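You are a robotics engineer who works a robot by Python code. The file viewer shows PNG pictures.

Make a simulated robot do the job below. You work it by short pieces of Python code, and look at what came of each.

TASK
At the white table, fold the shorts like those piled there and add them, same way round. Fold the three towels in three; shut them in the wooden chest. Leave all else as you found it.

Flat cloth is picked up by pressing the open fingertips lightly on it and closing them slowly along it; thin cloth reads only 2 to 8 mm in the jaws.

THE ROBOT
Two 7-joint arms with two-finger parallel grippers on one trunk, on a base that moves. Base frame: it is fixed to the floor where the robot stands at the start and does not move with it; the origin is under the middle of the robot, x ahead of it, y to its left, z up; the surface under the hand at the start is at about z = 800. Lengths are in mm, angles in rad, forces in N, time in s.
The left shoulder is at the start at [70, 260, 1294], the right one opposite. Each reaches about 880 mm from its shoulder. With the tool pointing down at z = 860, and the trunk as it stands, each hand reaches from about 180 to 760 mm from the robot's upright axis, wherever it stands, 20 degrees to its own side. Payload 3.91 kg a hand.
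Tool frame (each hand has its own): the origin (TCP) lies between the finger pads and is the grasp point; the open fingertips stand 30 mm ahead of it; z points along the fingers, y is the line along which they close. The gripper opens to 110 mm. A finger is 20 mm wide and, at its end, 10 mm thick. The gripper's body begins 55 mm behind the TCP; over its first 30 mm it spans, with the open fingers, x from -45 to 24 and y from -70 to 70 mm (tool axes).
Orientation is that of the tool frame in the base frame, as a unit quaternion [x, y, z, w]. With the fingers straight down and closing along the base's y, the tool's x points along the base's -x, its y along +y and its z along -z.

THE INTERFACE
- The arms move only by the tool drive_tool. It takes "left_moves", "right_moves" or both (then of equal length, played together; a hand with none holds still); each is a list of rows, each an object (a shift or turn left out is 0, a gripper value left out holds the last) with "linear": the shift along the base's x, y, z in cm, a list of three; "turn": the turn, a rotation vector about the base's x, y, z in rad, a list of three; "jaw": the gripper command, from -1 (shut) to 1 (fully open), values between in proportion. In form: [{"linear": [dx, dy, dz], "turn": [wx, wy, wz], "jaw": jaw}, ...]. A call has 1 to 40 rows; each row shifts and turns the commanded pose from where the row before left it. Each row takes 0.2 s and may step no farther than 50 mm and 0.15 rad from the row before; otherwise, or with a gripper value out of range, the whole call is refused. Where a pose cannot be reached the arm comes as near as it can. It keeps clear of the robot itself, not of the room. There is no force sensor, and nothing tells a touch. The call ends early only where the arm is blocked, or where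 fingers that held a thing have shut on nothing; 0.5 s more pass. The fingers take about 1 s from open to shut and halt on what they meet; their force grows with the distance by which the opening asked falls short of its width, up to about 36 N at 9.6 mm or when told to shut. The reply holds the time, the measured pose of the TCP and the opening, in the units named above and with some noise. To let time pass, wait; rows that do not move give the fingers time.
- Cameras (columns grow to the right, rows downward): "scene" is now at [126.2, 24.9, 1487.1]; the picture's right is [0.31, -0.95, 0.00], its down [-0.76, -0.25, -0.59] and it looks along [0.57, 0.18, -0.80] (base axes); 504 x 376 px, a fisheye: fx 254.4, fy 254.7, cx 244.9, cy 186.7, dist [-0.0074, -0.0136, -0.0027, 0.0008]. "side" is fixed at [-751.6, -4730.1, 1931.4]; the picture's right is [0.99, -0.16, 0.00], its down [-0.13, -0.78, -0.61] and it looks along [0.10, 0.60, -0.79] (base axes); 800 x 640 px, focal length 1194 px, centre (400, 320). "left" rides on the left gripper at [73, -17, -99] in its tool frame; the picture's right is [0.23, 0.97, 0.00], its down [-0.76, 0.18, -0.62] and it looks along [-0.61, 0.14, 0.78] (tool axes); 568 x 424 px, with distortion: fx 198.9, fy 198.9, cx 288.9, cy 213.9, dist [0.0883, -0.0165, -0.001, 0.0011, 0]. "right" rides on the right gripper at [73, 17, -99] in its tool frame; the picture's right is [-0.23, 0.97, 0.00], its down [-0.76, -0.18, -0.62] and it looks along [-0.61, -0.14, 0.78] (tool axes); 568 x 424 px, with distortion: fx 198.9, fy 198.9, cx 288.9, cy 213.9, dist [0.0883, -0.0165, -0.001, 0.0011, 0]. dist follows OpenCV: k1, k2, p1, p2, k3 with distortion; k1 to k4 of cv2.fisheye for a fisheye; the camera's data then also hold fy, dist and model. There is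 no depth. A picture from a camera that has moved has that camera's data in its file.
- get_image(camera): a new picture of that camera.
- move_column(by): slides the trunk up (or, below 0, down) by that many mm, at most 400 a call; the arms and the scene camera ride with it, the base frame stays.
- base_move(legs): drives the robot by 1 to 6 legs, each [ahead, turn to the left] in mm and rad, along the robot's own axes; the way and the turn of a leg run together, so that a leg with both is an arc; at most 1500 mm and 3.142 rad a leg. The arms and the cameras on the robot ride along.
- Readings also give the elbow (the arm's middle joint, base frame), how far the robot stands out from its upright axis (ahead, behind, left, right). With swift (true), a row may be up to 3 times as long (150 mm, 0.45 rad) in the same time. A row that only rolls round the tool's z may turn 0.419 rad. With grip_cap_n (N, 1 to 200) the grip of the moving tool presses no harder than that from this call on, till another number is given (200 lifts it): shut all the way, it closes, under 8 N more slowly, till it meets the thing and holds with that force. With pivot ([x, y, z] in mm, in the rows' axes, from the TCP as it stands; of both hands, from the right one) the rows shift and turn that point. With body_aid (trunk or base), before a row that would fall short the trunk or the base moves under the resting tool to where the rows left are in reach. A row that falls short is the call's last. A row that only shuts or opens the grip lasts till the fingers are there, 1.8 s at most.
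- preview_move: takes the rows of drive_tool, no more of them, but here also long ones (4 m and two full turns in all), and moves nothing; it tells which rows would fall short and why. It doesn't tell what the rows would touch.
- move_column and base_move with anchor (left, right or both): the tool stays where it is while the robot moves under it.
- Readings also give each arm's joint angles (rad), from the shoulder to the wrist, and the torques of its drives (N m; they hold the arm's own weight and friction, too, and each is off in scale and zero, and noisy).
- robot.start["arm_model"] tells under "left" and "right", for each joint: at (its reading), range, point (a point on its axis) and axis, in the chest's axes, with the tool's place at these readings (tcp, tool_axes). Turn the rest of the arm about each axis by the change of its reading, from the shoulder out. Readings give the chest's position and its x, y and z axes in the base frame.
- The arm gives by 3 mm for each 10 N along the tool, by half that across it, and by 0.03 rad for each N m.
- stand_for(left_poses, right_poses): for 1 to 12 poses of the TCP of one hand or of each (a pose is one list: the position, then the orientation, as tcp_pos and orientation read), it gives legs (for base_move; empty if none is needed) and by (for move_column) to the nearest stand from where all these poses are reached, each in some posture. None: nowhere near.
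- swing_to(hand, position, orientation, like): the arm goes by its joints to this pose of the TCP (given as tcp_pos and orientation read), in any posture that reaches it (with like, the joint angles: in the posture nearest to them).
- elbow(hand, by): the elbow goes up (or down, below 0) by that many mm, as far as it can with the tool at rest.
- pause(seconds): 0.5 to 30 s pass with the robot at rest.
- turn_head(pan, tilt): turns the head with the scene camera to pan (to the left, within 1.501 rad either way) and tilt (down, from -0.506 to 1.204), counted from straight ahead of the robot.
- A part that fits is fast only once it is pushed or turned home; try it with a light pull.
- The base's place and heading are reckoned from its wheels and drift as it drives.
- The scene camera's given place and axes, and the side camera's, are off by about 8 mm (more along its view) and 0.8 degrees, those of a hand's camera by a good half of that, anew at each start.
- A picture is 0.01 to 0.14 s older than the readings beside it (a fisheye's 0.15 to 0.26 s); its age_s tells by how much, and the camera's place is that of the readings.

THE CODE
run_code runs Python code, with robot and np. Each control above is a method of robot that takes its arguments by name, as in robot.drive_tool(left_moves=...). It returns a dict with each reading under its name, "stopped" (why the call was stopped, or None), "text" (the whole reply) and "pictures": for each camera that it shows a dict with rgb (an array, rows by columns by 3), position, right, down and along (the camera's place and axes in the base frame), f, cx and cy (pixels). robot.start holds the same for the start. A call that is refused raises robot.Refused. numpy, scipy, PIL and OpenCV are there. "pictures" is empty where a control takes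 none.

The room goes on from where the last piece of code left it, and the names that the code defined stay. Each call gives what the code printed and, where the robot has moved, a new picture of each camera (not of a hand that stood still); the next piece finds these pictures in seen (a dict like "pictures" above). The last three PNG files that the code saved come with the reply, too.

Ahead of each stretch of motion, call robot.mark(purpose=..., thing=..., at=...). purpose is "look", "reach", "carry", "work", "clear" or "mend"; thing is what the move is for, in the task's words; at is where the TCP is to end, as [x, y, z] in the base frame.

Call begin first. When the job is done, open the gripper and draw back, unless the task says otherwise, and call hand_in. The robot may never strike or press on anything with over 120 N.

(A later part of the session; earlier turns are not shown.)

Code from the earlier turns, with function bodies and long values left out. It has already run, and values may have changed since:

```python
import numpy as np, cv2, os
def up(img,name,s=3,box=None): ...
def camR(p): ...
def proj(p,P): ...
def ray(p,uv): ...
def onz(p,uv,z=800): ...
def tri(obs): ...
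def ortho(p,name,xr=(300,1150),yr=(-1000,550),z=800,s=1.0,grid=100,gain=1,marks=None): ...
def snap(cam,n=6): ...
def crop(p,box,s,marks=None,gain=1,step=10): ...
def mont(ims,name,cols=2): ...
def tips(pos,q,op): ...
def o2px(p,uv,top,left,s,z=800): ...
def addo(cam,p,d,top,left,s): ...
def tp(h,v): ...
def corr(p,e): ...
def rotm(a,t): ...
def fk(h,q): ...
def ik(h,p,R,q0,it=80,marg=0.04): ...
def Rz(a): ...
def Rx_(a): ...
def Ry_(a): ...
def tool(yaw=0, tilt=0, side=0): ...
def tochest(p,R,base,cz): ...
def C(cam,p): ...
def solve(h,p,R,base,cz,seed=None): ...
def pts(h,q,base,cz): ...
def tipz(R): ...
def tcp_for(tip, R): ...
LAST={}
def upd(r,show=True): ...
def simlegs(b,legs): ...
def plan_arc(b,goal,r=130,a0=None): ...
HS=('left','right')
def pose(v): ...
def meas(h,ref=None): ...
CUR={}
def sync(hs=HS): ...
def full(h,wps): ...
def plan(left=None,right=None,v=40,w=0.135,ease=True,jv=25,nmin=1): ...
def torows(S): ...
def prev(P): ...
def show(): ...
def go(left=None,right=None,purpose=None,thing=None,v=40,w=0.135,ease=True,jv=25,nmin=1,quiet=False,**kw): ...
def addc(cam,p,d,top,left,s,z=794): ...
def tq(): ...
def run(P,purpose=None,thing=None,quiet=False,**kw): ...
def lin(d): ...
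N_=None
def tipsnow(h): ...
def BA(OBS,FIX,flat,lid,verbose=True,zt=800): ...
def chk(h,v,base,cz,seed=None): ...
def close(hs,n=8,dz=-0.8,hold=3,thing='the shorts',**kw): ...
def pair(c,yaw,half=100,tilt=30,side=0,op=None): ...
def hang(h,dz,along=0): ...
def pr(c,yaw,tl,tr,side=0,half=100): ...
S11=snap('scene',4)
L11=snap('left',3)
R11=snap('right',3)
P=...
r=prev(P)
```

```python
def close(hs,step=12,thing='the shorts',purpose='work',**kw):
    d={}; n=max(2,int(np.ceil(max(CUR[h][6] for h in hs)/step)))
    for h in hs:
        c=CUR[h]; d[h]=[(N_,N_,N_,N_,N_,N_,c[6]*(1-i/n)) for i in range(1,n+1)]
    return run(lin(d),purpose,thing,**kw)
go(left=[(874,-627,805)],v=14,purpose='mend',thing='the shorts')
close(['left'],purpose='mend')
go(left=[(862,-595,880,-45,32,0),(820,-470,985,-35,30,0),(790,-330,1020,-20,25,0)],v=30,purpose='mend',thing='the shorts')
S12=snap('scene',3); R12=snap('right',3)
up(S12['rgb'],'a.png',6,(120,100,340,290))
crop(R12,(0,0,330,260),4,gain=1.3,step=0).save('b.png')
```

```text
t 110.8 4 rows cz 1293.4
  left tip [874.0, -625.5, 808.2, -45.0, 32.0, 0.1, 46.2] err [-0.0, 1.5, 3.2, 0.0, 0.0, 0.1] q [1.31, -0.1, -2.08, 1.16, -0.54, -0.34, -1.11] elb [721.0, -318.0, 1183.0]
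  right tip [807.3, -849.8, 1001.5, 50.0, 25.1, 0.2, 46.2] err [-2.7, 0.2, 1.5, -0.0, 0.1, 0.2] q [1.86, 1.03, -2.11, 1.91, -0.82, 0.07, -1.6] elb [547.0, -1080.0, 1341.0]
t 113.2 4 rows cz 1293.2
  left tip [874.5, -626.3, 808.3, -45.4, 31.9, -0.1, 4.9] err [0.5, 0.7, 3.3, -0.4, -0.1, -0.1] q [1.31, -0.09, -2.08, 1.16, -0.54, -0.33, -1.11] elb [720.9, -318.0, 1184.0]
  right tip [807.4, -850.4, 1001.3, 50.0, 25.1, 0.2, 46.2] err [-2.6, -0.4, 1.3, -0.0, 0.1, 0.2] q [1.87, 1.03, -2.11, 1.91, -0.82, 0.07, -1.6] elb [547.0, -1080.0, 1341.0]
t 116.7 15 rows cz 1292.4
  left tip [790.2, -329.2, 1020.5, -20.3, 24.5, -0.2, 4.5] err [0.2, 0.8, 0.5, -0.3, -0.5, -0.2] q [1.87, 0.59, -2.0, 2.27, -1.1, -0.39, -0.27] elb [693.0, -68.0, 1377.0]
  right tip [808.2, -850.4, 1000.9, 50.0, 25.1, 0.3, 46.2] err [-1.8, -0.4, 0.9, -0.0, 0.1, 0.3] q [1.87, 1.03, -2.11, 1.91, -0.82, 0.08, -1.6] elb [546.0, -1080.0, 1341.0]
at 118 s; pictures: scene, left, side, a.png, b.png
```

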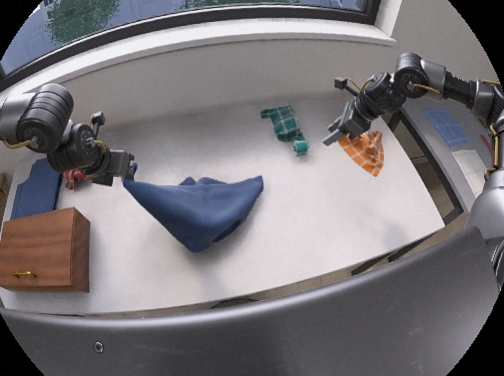

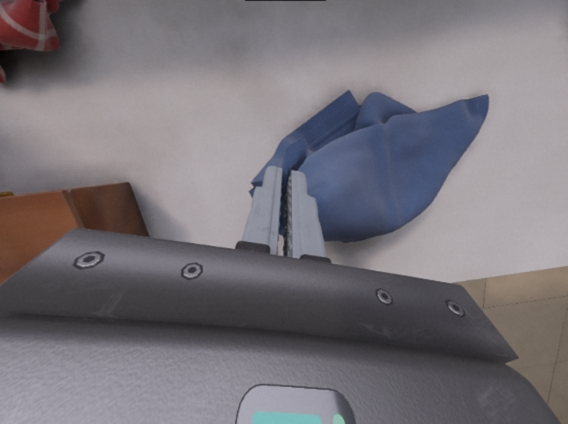

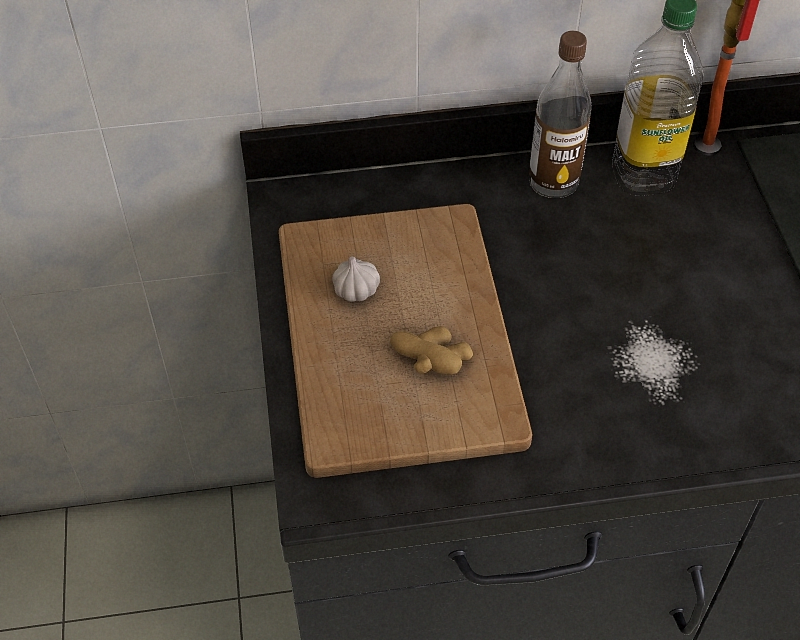

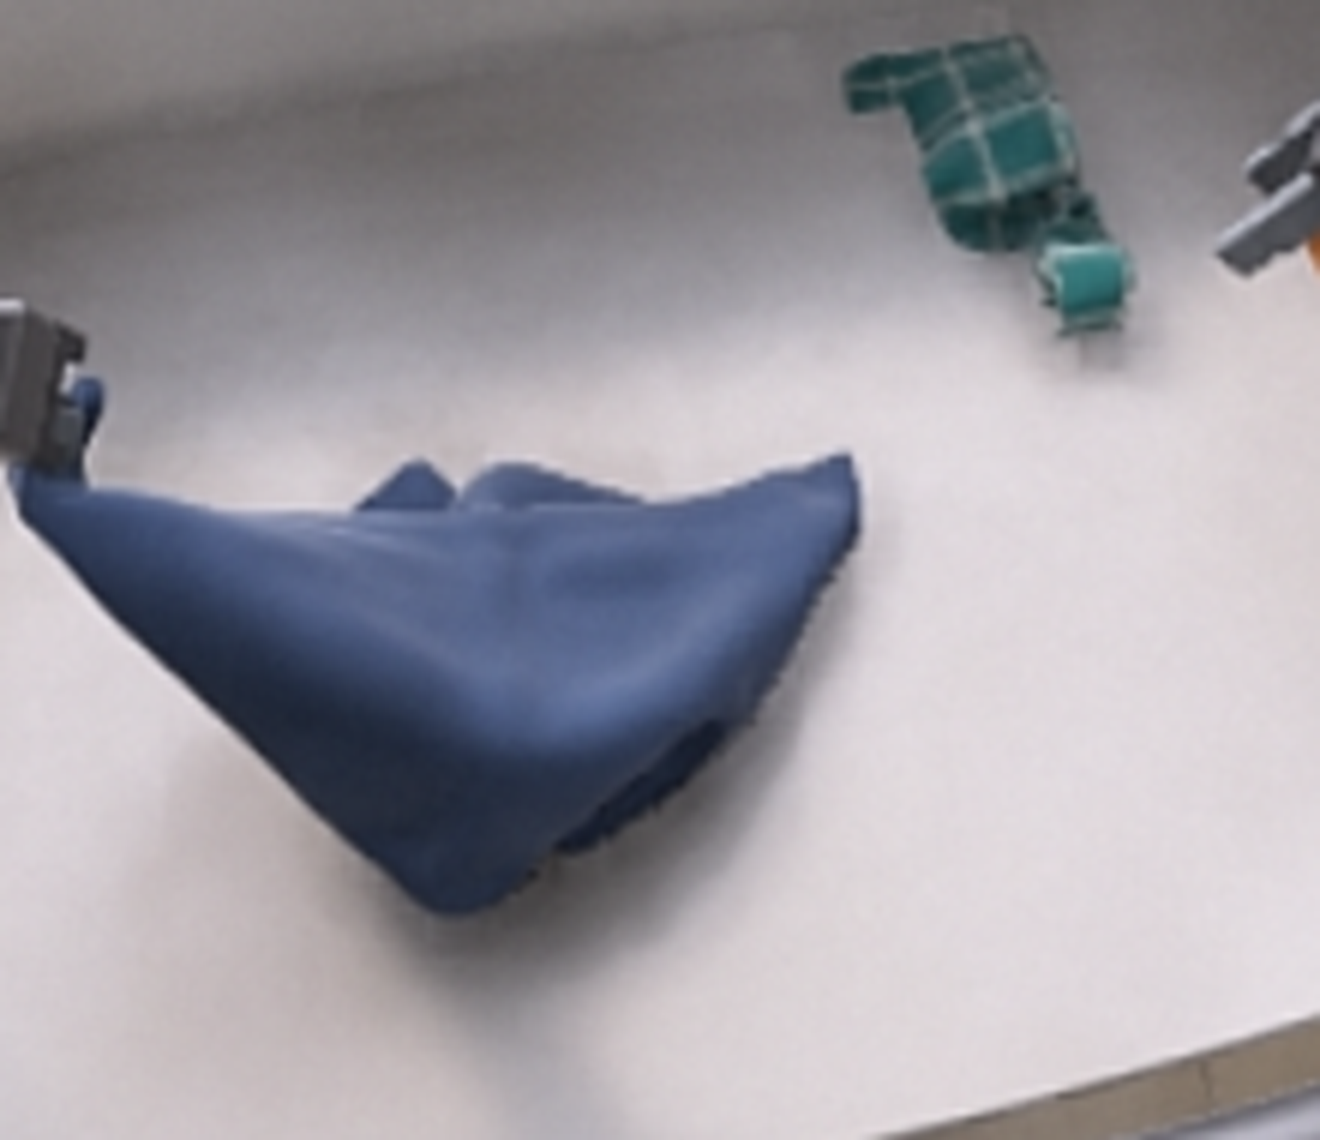

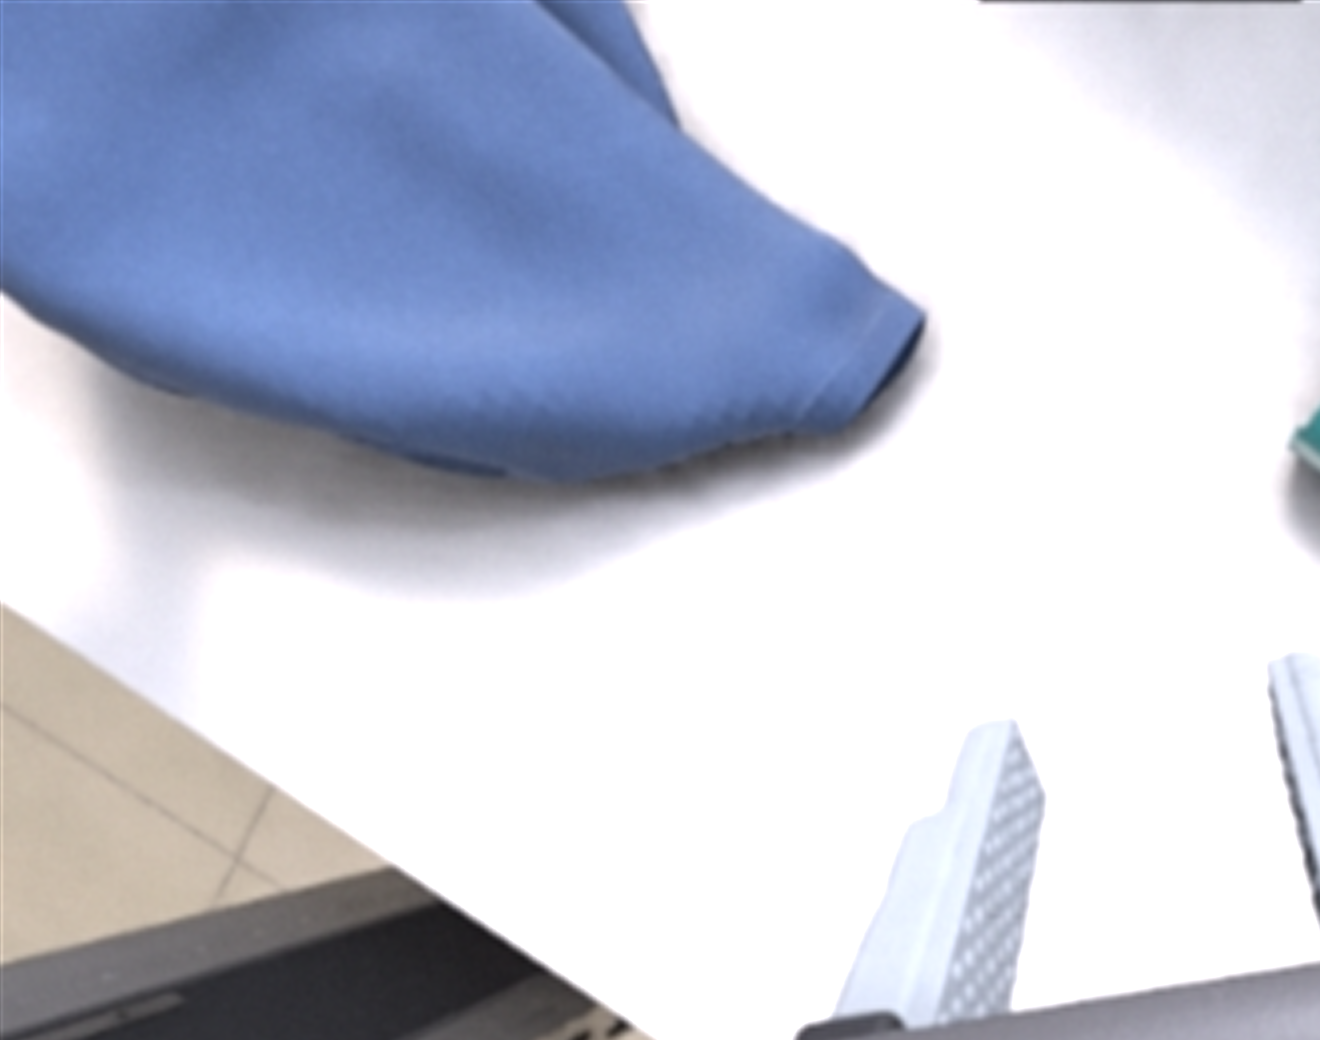

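```python
L13=snap('left',4)
ortho(C('left',L13),'a.png',xr=(720,960),yr=(-720,-320),z=804,s=3.6,grid=25,gain=1.9)
print(tri([(C('left',L13),(349,90)),(C('scene',S12),(190,176.5))]))
```

```text
(array([ 888.40171928, -460.75243302,  818.51121268]), [1.2, 1.2])
at 118 s; pictures: a.png
```

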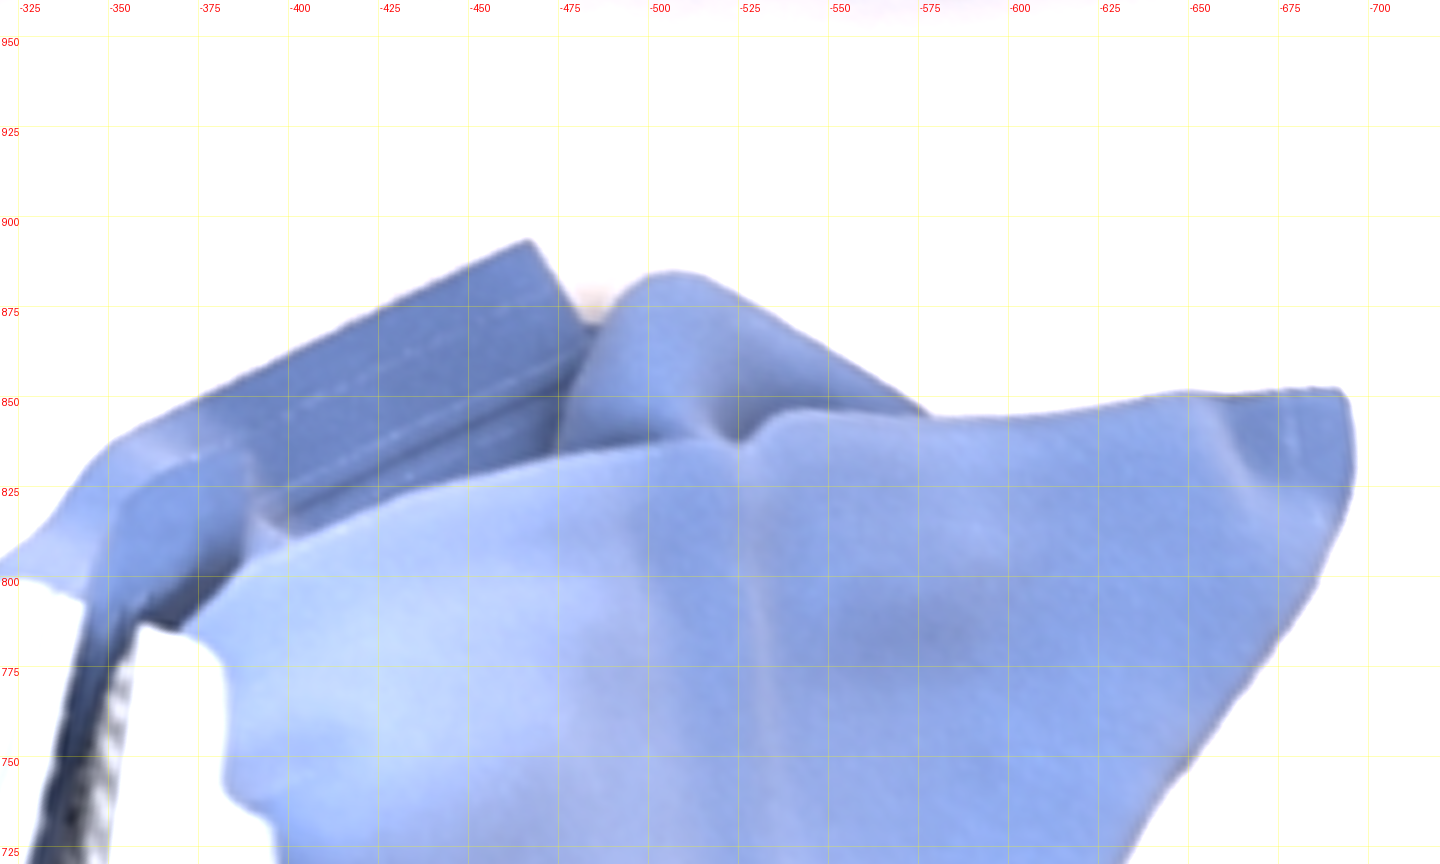

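```python
P=plan(left=[(765,-285,1010,-20,22,0),(750,-255,1000,-20,20,0)],right=[(880,-600,950,35,22,0,40),(882,-448,860,25,20,0,40)],v=35)
r=prev(P)
if 'every row is in reach' in r['text']:
    run(P,'mend','the shorts')
    L13=snap('left',3); R13=snap('right',3)
    ortho(C('right',R13),'a.png',xr=(760,960),yr=(-580,-320),z=806,s=5,grid=25,gain=1.7)
    ortho(C('left',L13),'b.png',xr=(760,960),yr=(-580,-320),z=806,s=5,grid=25,gain=1.9)
```

```text
15 rows; every row is in reach
t 121.2 15 rows cz 1292.7
  left tip [750.4, -253.9, 1000.9, -20.4, 19.9, -0.2, 4.5] err [0.4, 1.1, 0.9, -0.4, -0.1, -0.2] q [1.87, 0.8, -2.05, 2.37, -1.1, -0.36, -0.41] elb [649.0, 2.0, 1361.0]
  right tip [879.5, -448.1, 861.1, 25.0, 20.0, 0.3, 40.2] err [-2.5, -0.1, 1.1, 0.0, -0.0, 0.3] q [1.45, -0.14, -2.0, 1.17, -0.92, -0.22, -0.71] elb [715.0, -693.0, 1237.0]
at 121 s; pictures: scene, right, left, side, a.png, b.png
```

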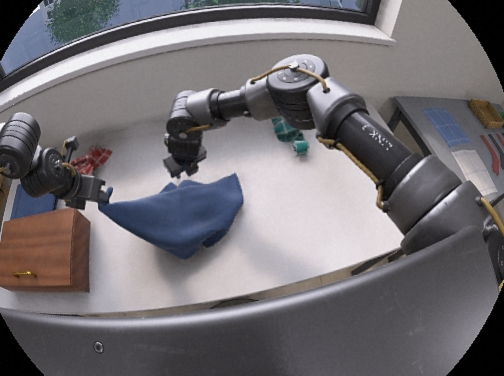

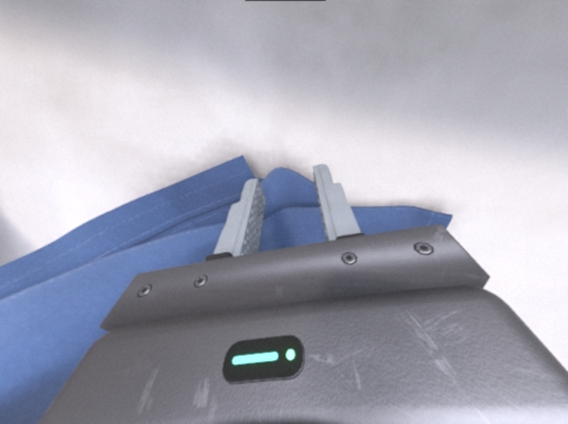

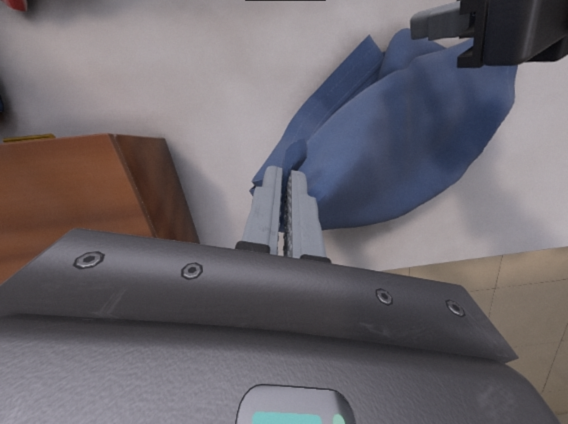

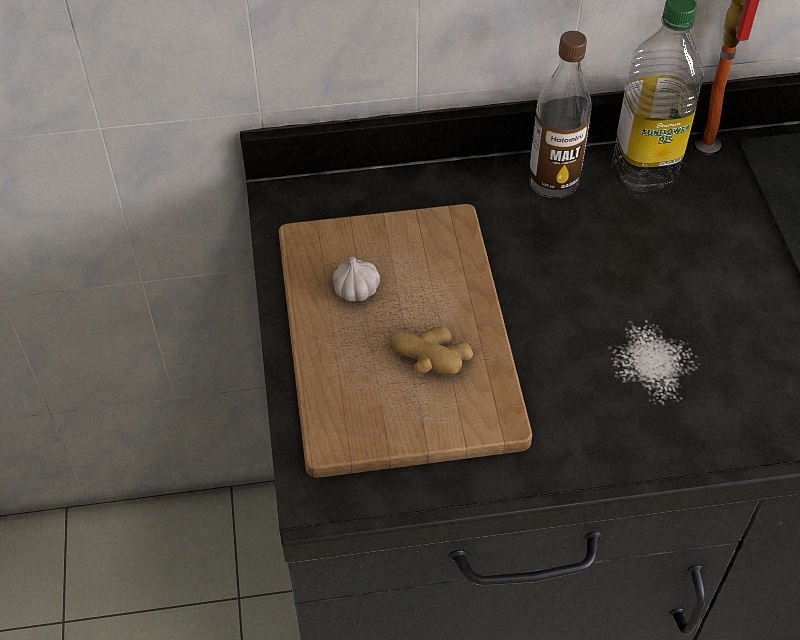

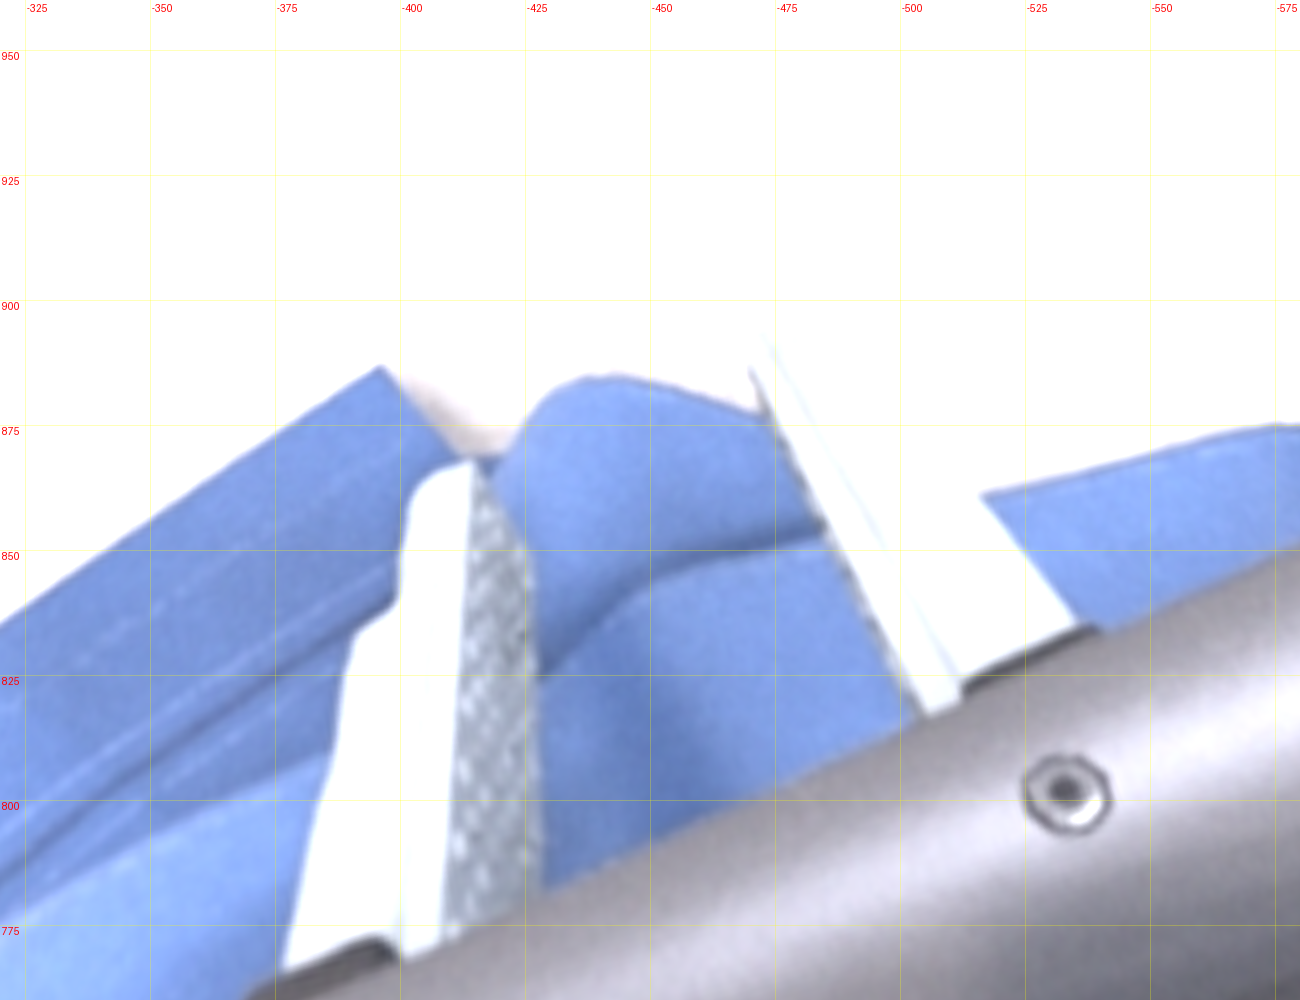

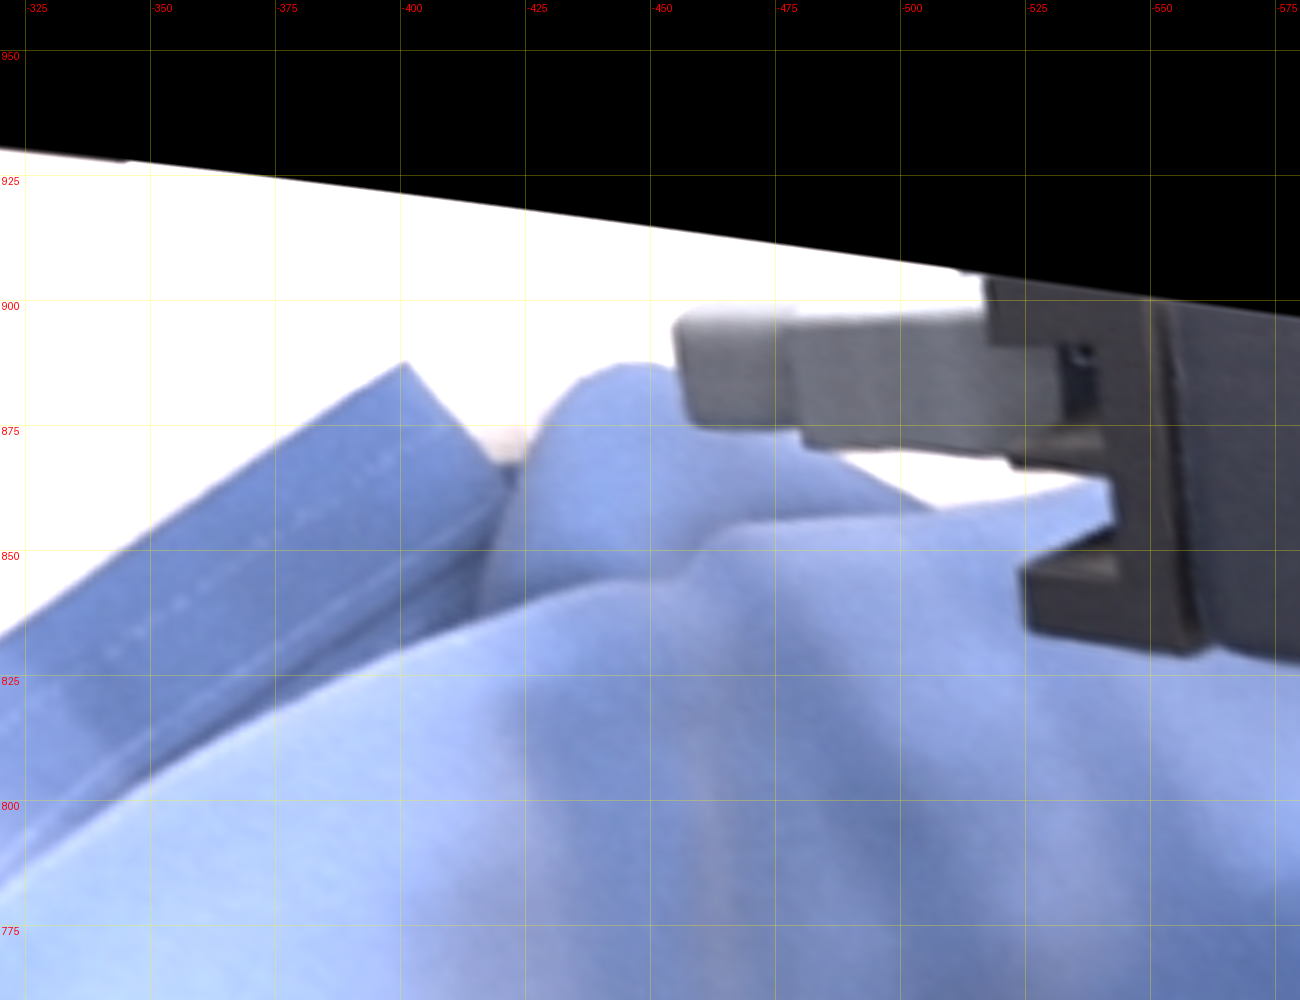

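```python
P=plan(right=[(872,-400,850,33,24,0,40),(862,-381,822,33,25,0,40),(861,-380,804,33,25,0,40)],v=20)
r=prev(P)
if 'every row is in reach' in r['text']:
    run(P,'mend','the shorts')
    R13=snap('right',2)
    close(['right'],purpose='mend')
    R14=snap('right',2)
    mont([crop(R13,(170,90,400,270),3.5,gain=1.5,step=0),crop(R14,(170,90,400,270),3.5,gain=1.5,step=0)],'a.png')
```

```text
7 rows; every row is in reach
t 123.0 7 rows cz 1294.4
  left tip [749.2, -254.2, 1001.5, -20.4, 20.0, -0.0, 4.5] err [-0.8, 0.8, 1.5, -0.4, 0.0, -0.0] q [1.86, 0.8, -2.06, 2.37, -1.1, -0.37, -0.41] elb [649.0, 2.0, 1362.0]
  right tip [859.2, -380.0, 809.4, 32.8, 25.2, -0.2, 40.2] err [-1.8, 0.0, 5.4, -0.2, 0.2, -0.2] q [1.3, -0.27, -2.04, 1.01, -0.76, -0.3, -0.9] elb [691.0, -647.0, 1186.0]
t 125.2 4 rows cz 1294.1
  left tip [748.9, -253.9, 1001.1, -20.3, 20.0, -0.2, 4.5] err [-1.1, 1.1, 1.1, -0.3, 0.0, -0.2] q [1.86, 0.8, -2.06, 2.37, -1.1, -0.37, -0.41] elb [649.0, 2.0, 1362.0]
  right tip [859.0, -378.5, 809.7, 33.0, 25.1, 0.2, 3.1] err [-2.0, 1.5, 5.7, 0.0, 0.1, 0.2] q [1.3, -0.27, -2.04, 1.01, -0.76, -0.3, -0.9] elb [691.0, -647.0, 1186.0]
at 125 s; pictures: scene, right, side, a.png
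```

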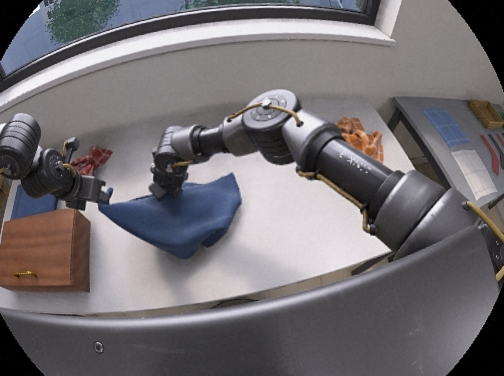

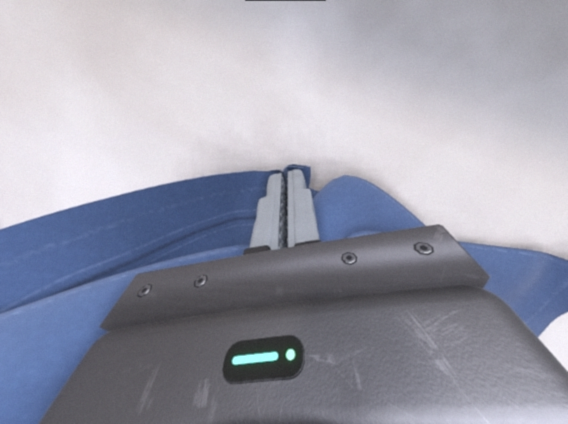

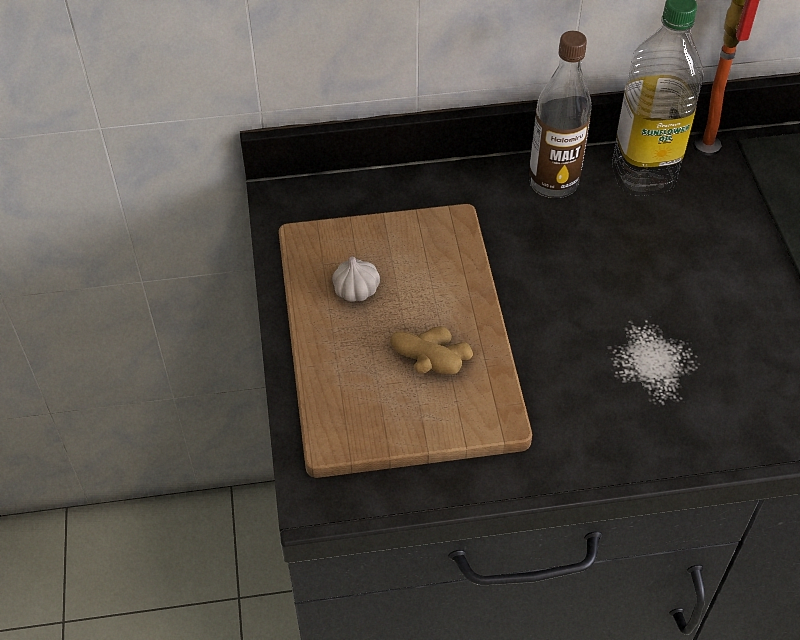

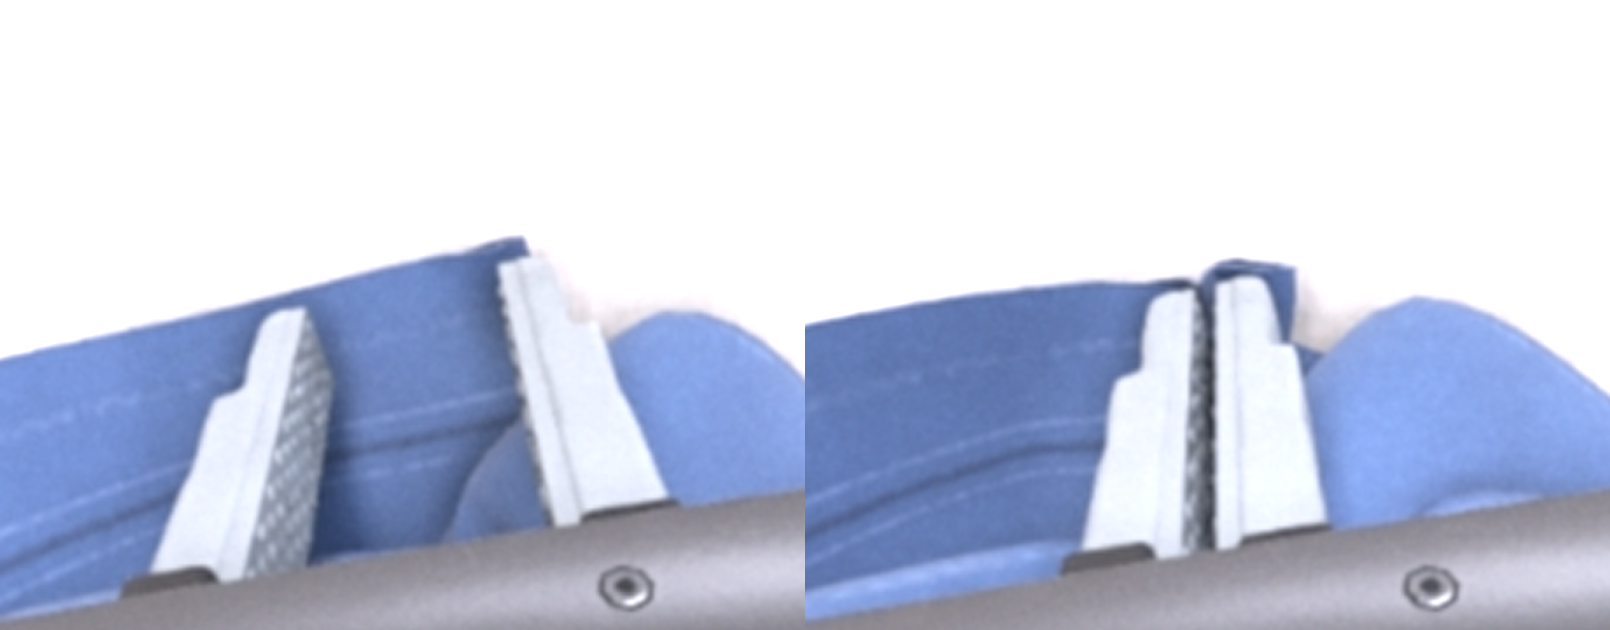

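```python
sync(); CUR['left'][6]=0; CUR['right'][6]=0
go(left=[(760,-255,1020,-20,24,0),(790,-280,1080,-20,30,0)],right=[(865,-400,880,30,27,0),(830,-520,1020,15,35,0)],v=28,purpose='mend',thing='the shorts')
P=plan(left=[(790,-330,1210,-20,42,0),(780,-360,1345,-20,55,0)],right=[(800,-620,1190,5,45,0),(780,-655,1345,0,55,0)],v=35)
r=prev(P)
if 'every row is in reach' in r['text'] and LAST['right_opening']>1.5:
    run(P,'mend','the shorts')
    S13=snap('scene',1); up(S13['rgb'],'a.png',4,(90,0,400,290))
```

```text
t 127.9 11 rows cz 1292.8
  left tip [791.3, -280.2, 1079.1, -20.1, 29.6, 0.1, 4.5] err [1.3, -0.2, -0.9, -0.1, -0.4, 0.1] q [2.01, 0.78, -1.98, 2.37, -1.12, -0.34, -0.35] elb [641.0, -6.0, 1406.0]
  right tip [830.2, -521.3, 1015.0, 15.0, 34.9, -0.0, 3.1] err [0.2, -1.3, -5.0, 0.0, -0.1, -0.0] q [1.74, 0.08, -1.88, 1.94, -1.21, -0.56, -0.03] elb [721.0, -777.0, 1349.0]
12 rows; every row is in reach
t 130.9 12 rows cz 1293.6
  left tip [780.8, -361.5, 1345.0, -20.2, 54.6, -0.4, 4.5] err [0.8, -1.5, 0.0, -0.2, -0.4, -0.4] q [2.55, 0.64, -1.73, 2.43, -1.21, -0.12, 0.01] elb [557.0, -48.0, 1558.0]
  right tip [779.1, -656.2, 1340.6, 0.3, 54.8, -0.0, 3.1] err [-0.9, -1.2, -4.4, 0.3, -0.2, -0.0] q [2.67, 0.34, -1.9, 2.38, -1.25, -0.12, 0.4] elb [516.0, -865.0, 1617.0]
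at 131 s; pictures: scene, right, left, side, a.png
```

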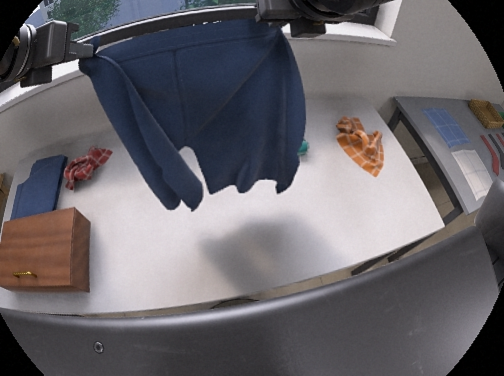

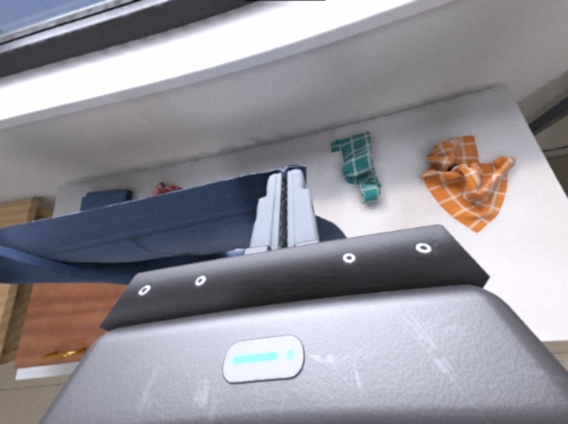

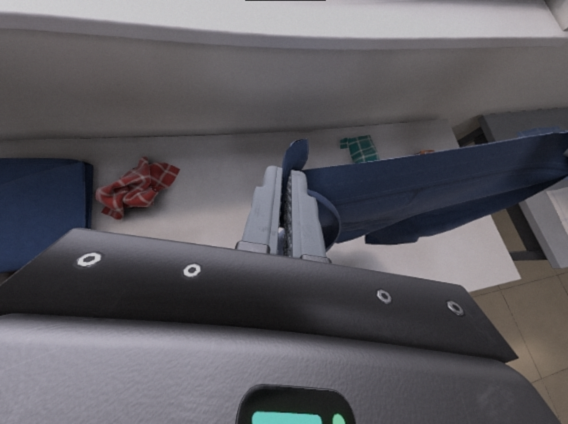

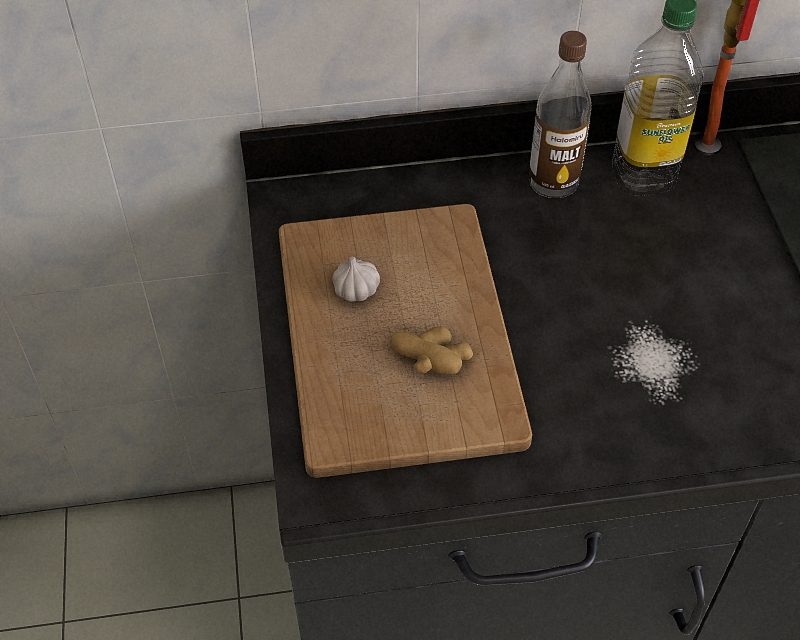

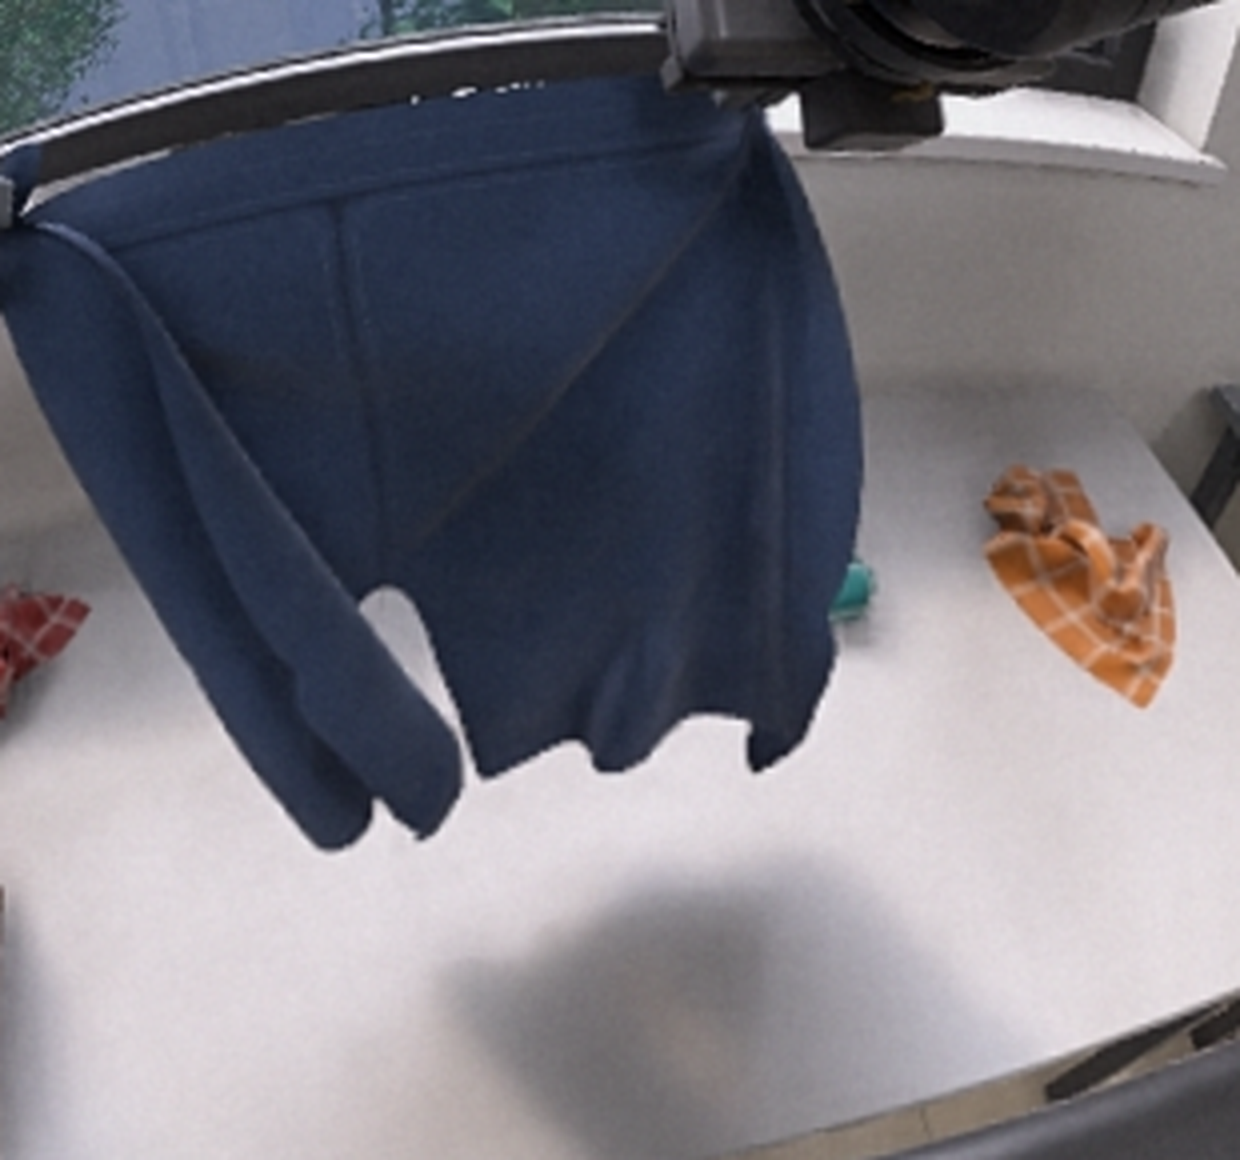

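```python
def sync(hs=HS):
    for h in hs:
        o=CUR[h][6]; CUR[h]=meas(h); CUR[h][6]=o
def base(legs,purpose,thing,anchor=None):
    b=LAST['robot x, y, heading']; e=simlegs(b,legs); p=np.array(LAST['right_tcp_pos'],float)
    if anchor is None: p[:2]=e[:2]+(Rz(e[2]-b[2])@np.r_[p[:2]-b[:2],0])[:2]
    robot.mark(purpose=purpose,thing=thing,at=[float(x) for x in np.round(p)])
    kw={} if anchor is None else dict(anchor=anchor)
    r=robot.base_move(legs=[[float(a),float(c)] for a,c in legs],**kw); upd(r,False)
    for h in HS: CUR[h][3]+=0 if anchor in(h,'both') else np.rad2deg(e[2]-b[2])
    sync()
    extra=[l for l in r['text'].split('\n') if not any(l.startswith(x) for x in('t:','left_','right_','trunk','robot x','stands','chest','head','left joints allow','right joints allow'))]
    print('t',r['t'],'base',LAST['robot x, y, heading'],'stopped',r['stopped'],extra); return r
base([[-280,0]],'mend','the shorts'); show()
P=plan(left=[(452,-352,1290,-20,45,0),(450,-352,1150,-20,35,0)],right=[(452,-652,1290,0,45,0),(450,-652,1150,0,35,0)],v=35)
r=prev(P)
if 'every row is in reach' in r['text']:
    run(P,'mend','the shorts')
    S13=snap('scene',1); up(S13['rgb'],'a.png',4,(90,40,400,330))
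```

```text
t 133.8 base [3.0, -486.6, -0.033] stopped None []
  left tip [496.2, -348.4, 1344.9, -19.9, 54.6, -0.4, 4.5] err [0.0, 0.0, 0.0, 0.0, 0.0, 0.0] q [2.55, 0.64, -1.73, 2.43, -1.21, -0.12, 0.01] elb [271.0, -35.0, 1558.0]
  right tip [495.2, -643.1, 1340.5, 0.4, 54.8, 0.0, 3.1] err [0.0, 0.0, 0.0, 0.0, 0.0, 0.0] q [2.67, 0.34, -1.9, 2.38, -1.25, -0.12, 0.4] elb [232.0, -852.0, 1617.0]
8 rows; left hand would fall short: row 3, 4, 5, 6, 7, 8 (row 3: joint 1, 4 at its end (1 is at the shoulder); short by 11.0 mm and 0.017 rad; the last pose is in reach with the trunk moved by -100.0 mm; with body_aid the robot looks for a place from which the rows are in reach)
at 134 s; pictures: scene, right, left, side
```

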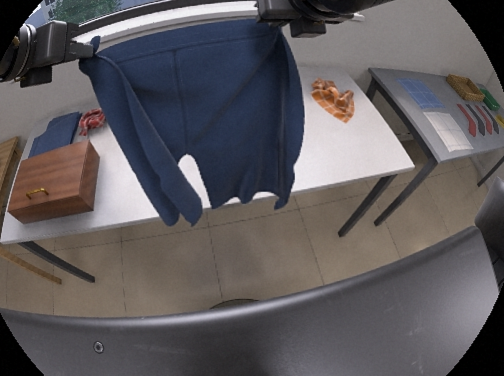

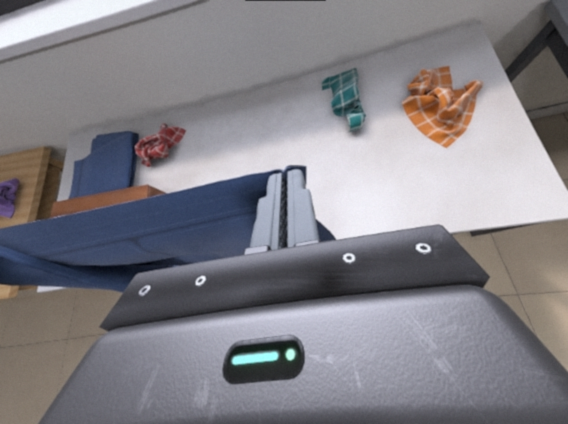

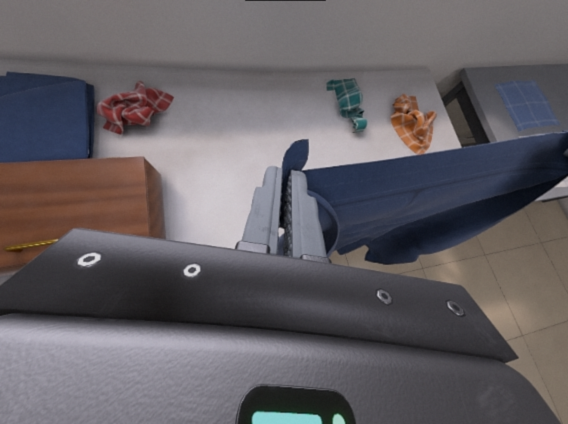

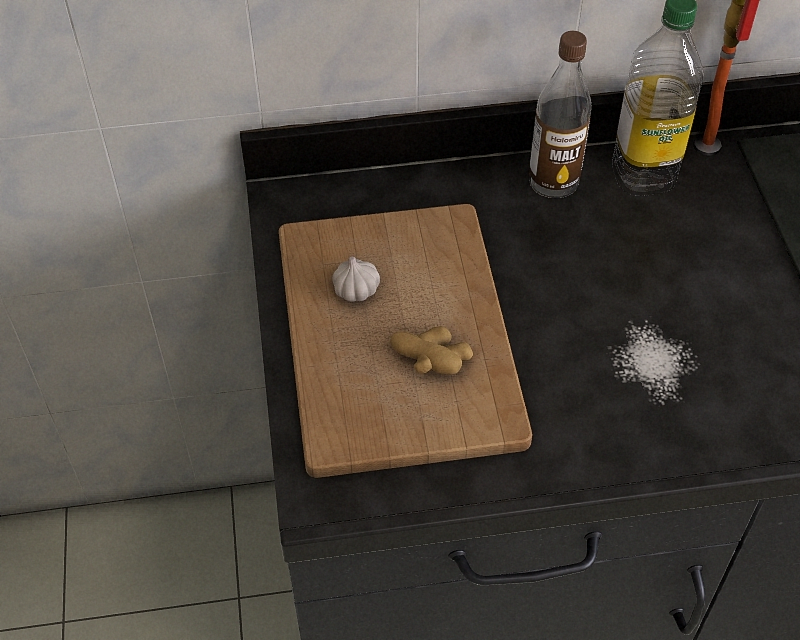

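```python
P=plan(left=[(472,-350,1295,-15,42,0),(465,-350,1205,-10,28,0)],right=[(470,-648,1295,0,42,0),(463,-648,1205,0,28,0)],v=35)
r=prev(P)
if 'every row is in reach' in r['text']:
    run(P,'mend','the shorts')
    upd(robot.move_column(by=-60),False); sync()
    base([[285,0]],'mend','the shorts'); show()
    S13=snap('scene',1); up(S13['rgb'],'a.png',4,(90,40,400,330))
```

```text
6 rows; every row is in reach
t 138.6 6 rows cz 1293.6
  left tip [464.6, -351.0, 1205.4, -10.1, 27.9, -0.2, 4.5] err [-0.4, -1.0, 0.4, -0.1, -0.1, -0.2] q [2.37, 0.44, -1.84, 2.4, -1.21, 0.08, 0.24] elb [338.0, -103.0, 1543.0]
  right tip [462.3, -646.7, 1205.1, 0.0, 28.0, 0.1, 3.1] err [-0.7, 1.3, 0.1, 0.0, 0.0, 0.1] q [2.44, 0.35, -1.95, 2.35, -1.14, 0.08, 0.34] elb [303.0, -862.0, 1564.0]
t 142.2 base [290.1, -498.0, -0.037] stopped None []
  left tip [748.1, -360.1, 1146.5, -10.2, 28.1, -0.1, 4.5] err [0.0, 0.0, 0.0, 0.0, 0.0, 0.0] q [2.38, 0.44, -1.85, 2.4, -1.2, 0.08, 0.24] elb [624.0, -113.0, 1484.0]
  right tip [745.9, -656.8, 1146.6, 0.0, 28.1, 0.1, 3.1] err [0.0, 0.0, 0.0, 0.0, 0.0, 0.0] q [2.44, 0.35, -1.95, 2.35, -1.13, 0.08, 0.34] elb [588.0, -871.0, 1505.0]
at 142 s; pictures: scene, right, left, side, a.png
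```

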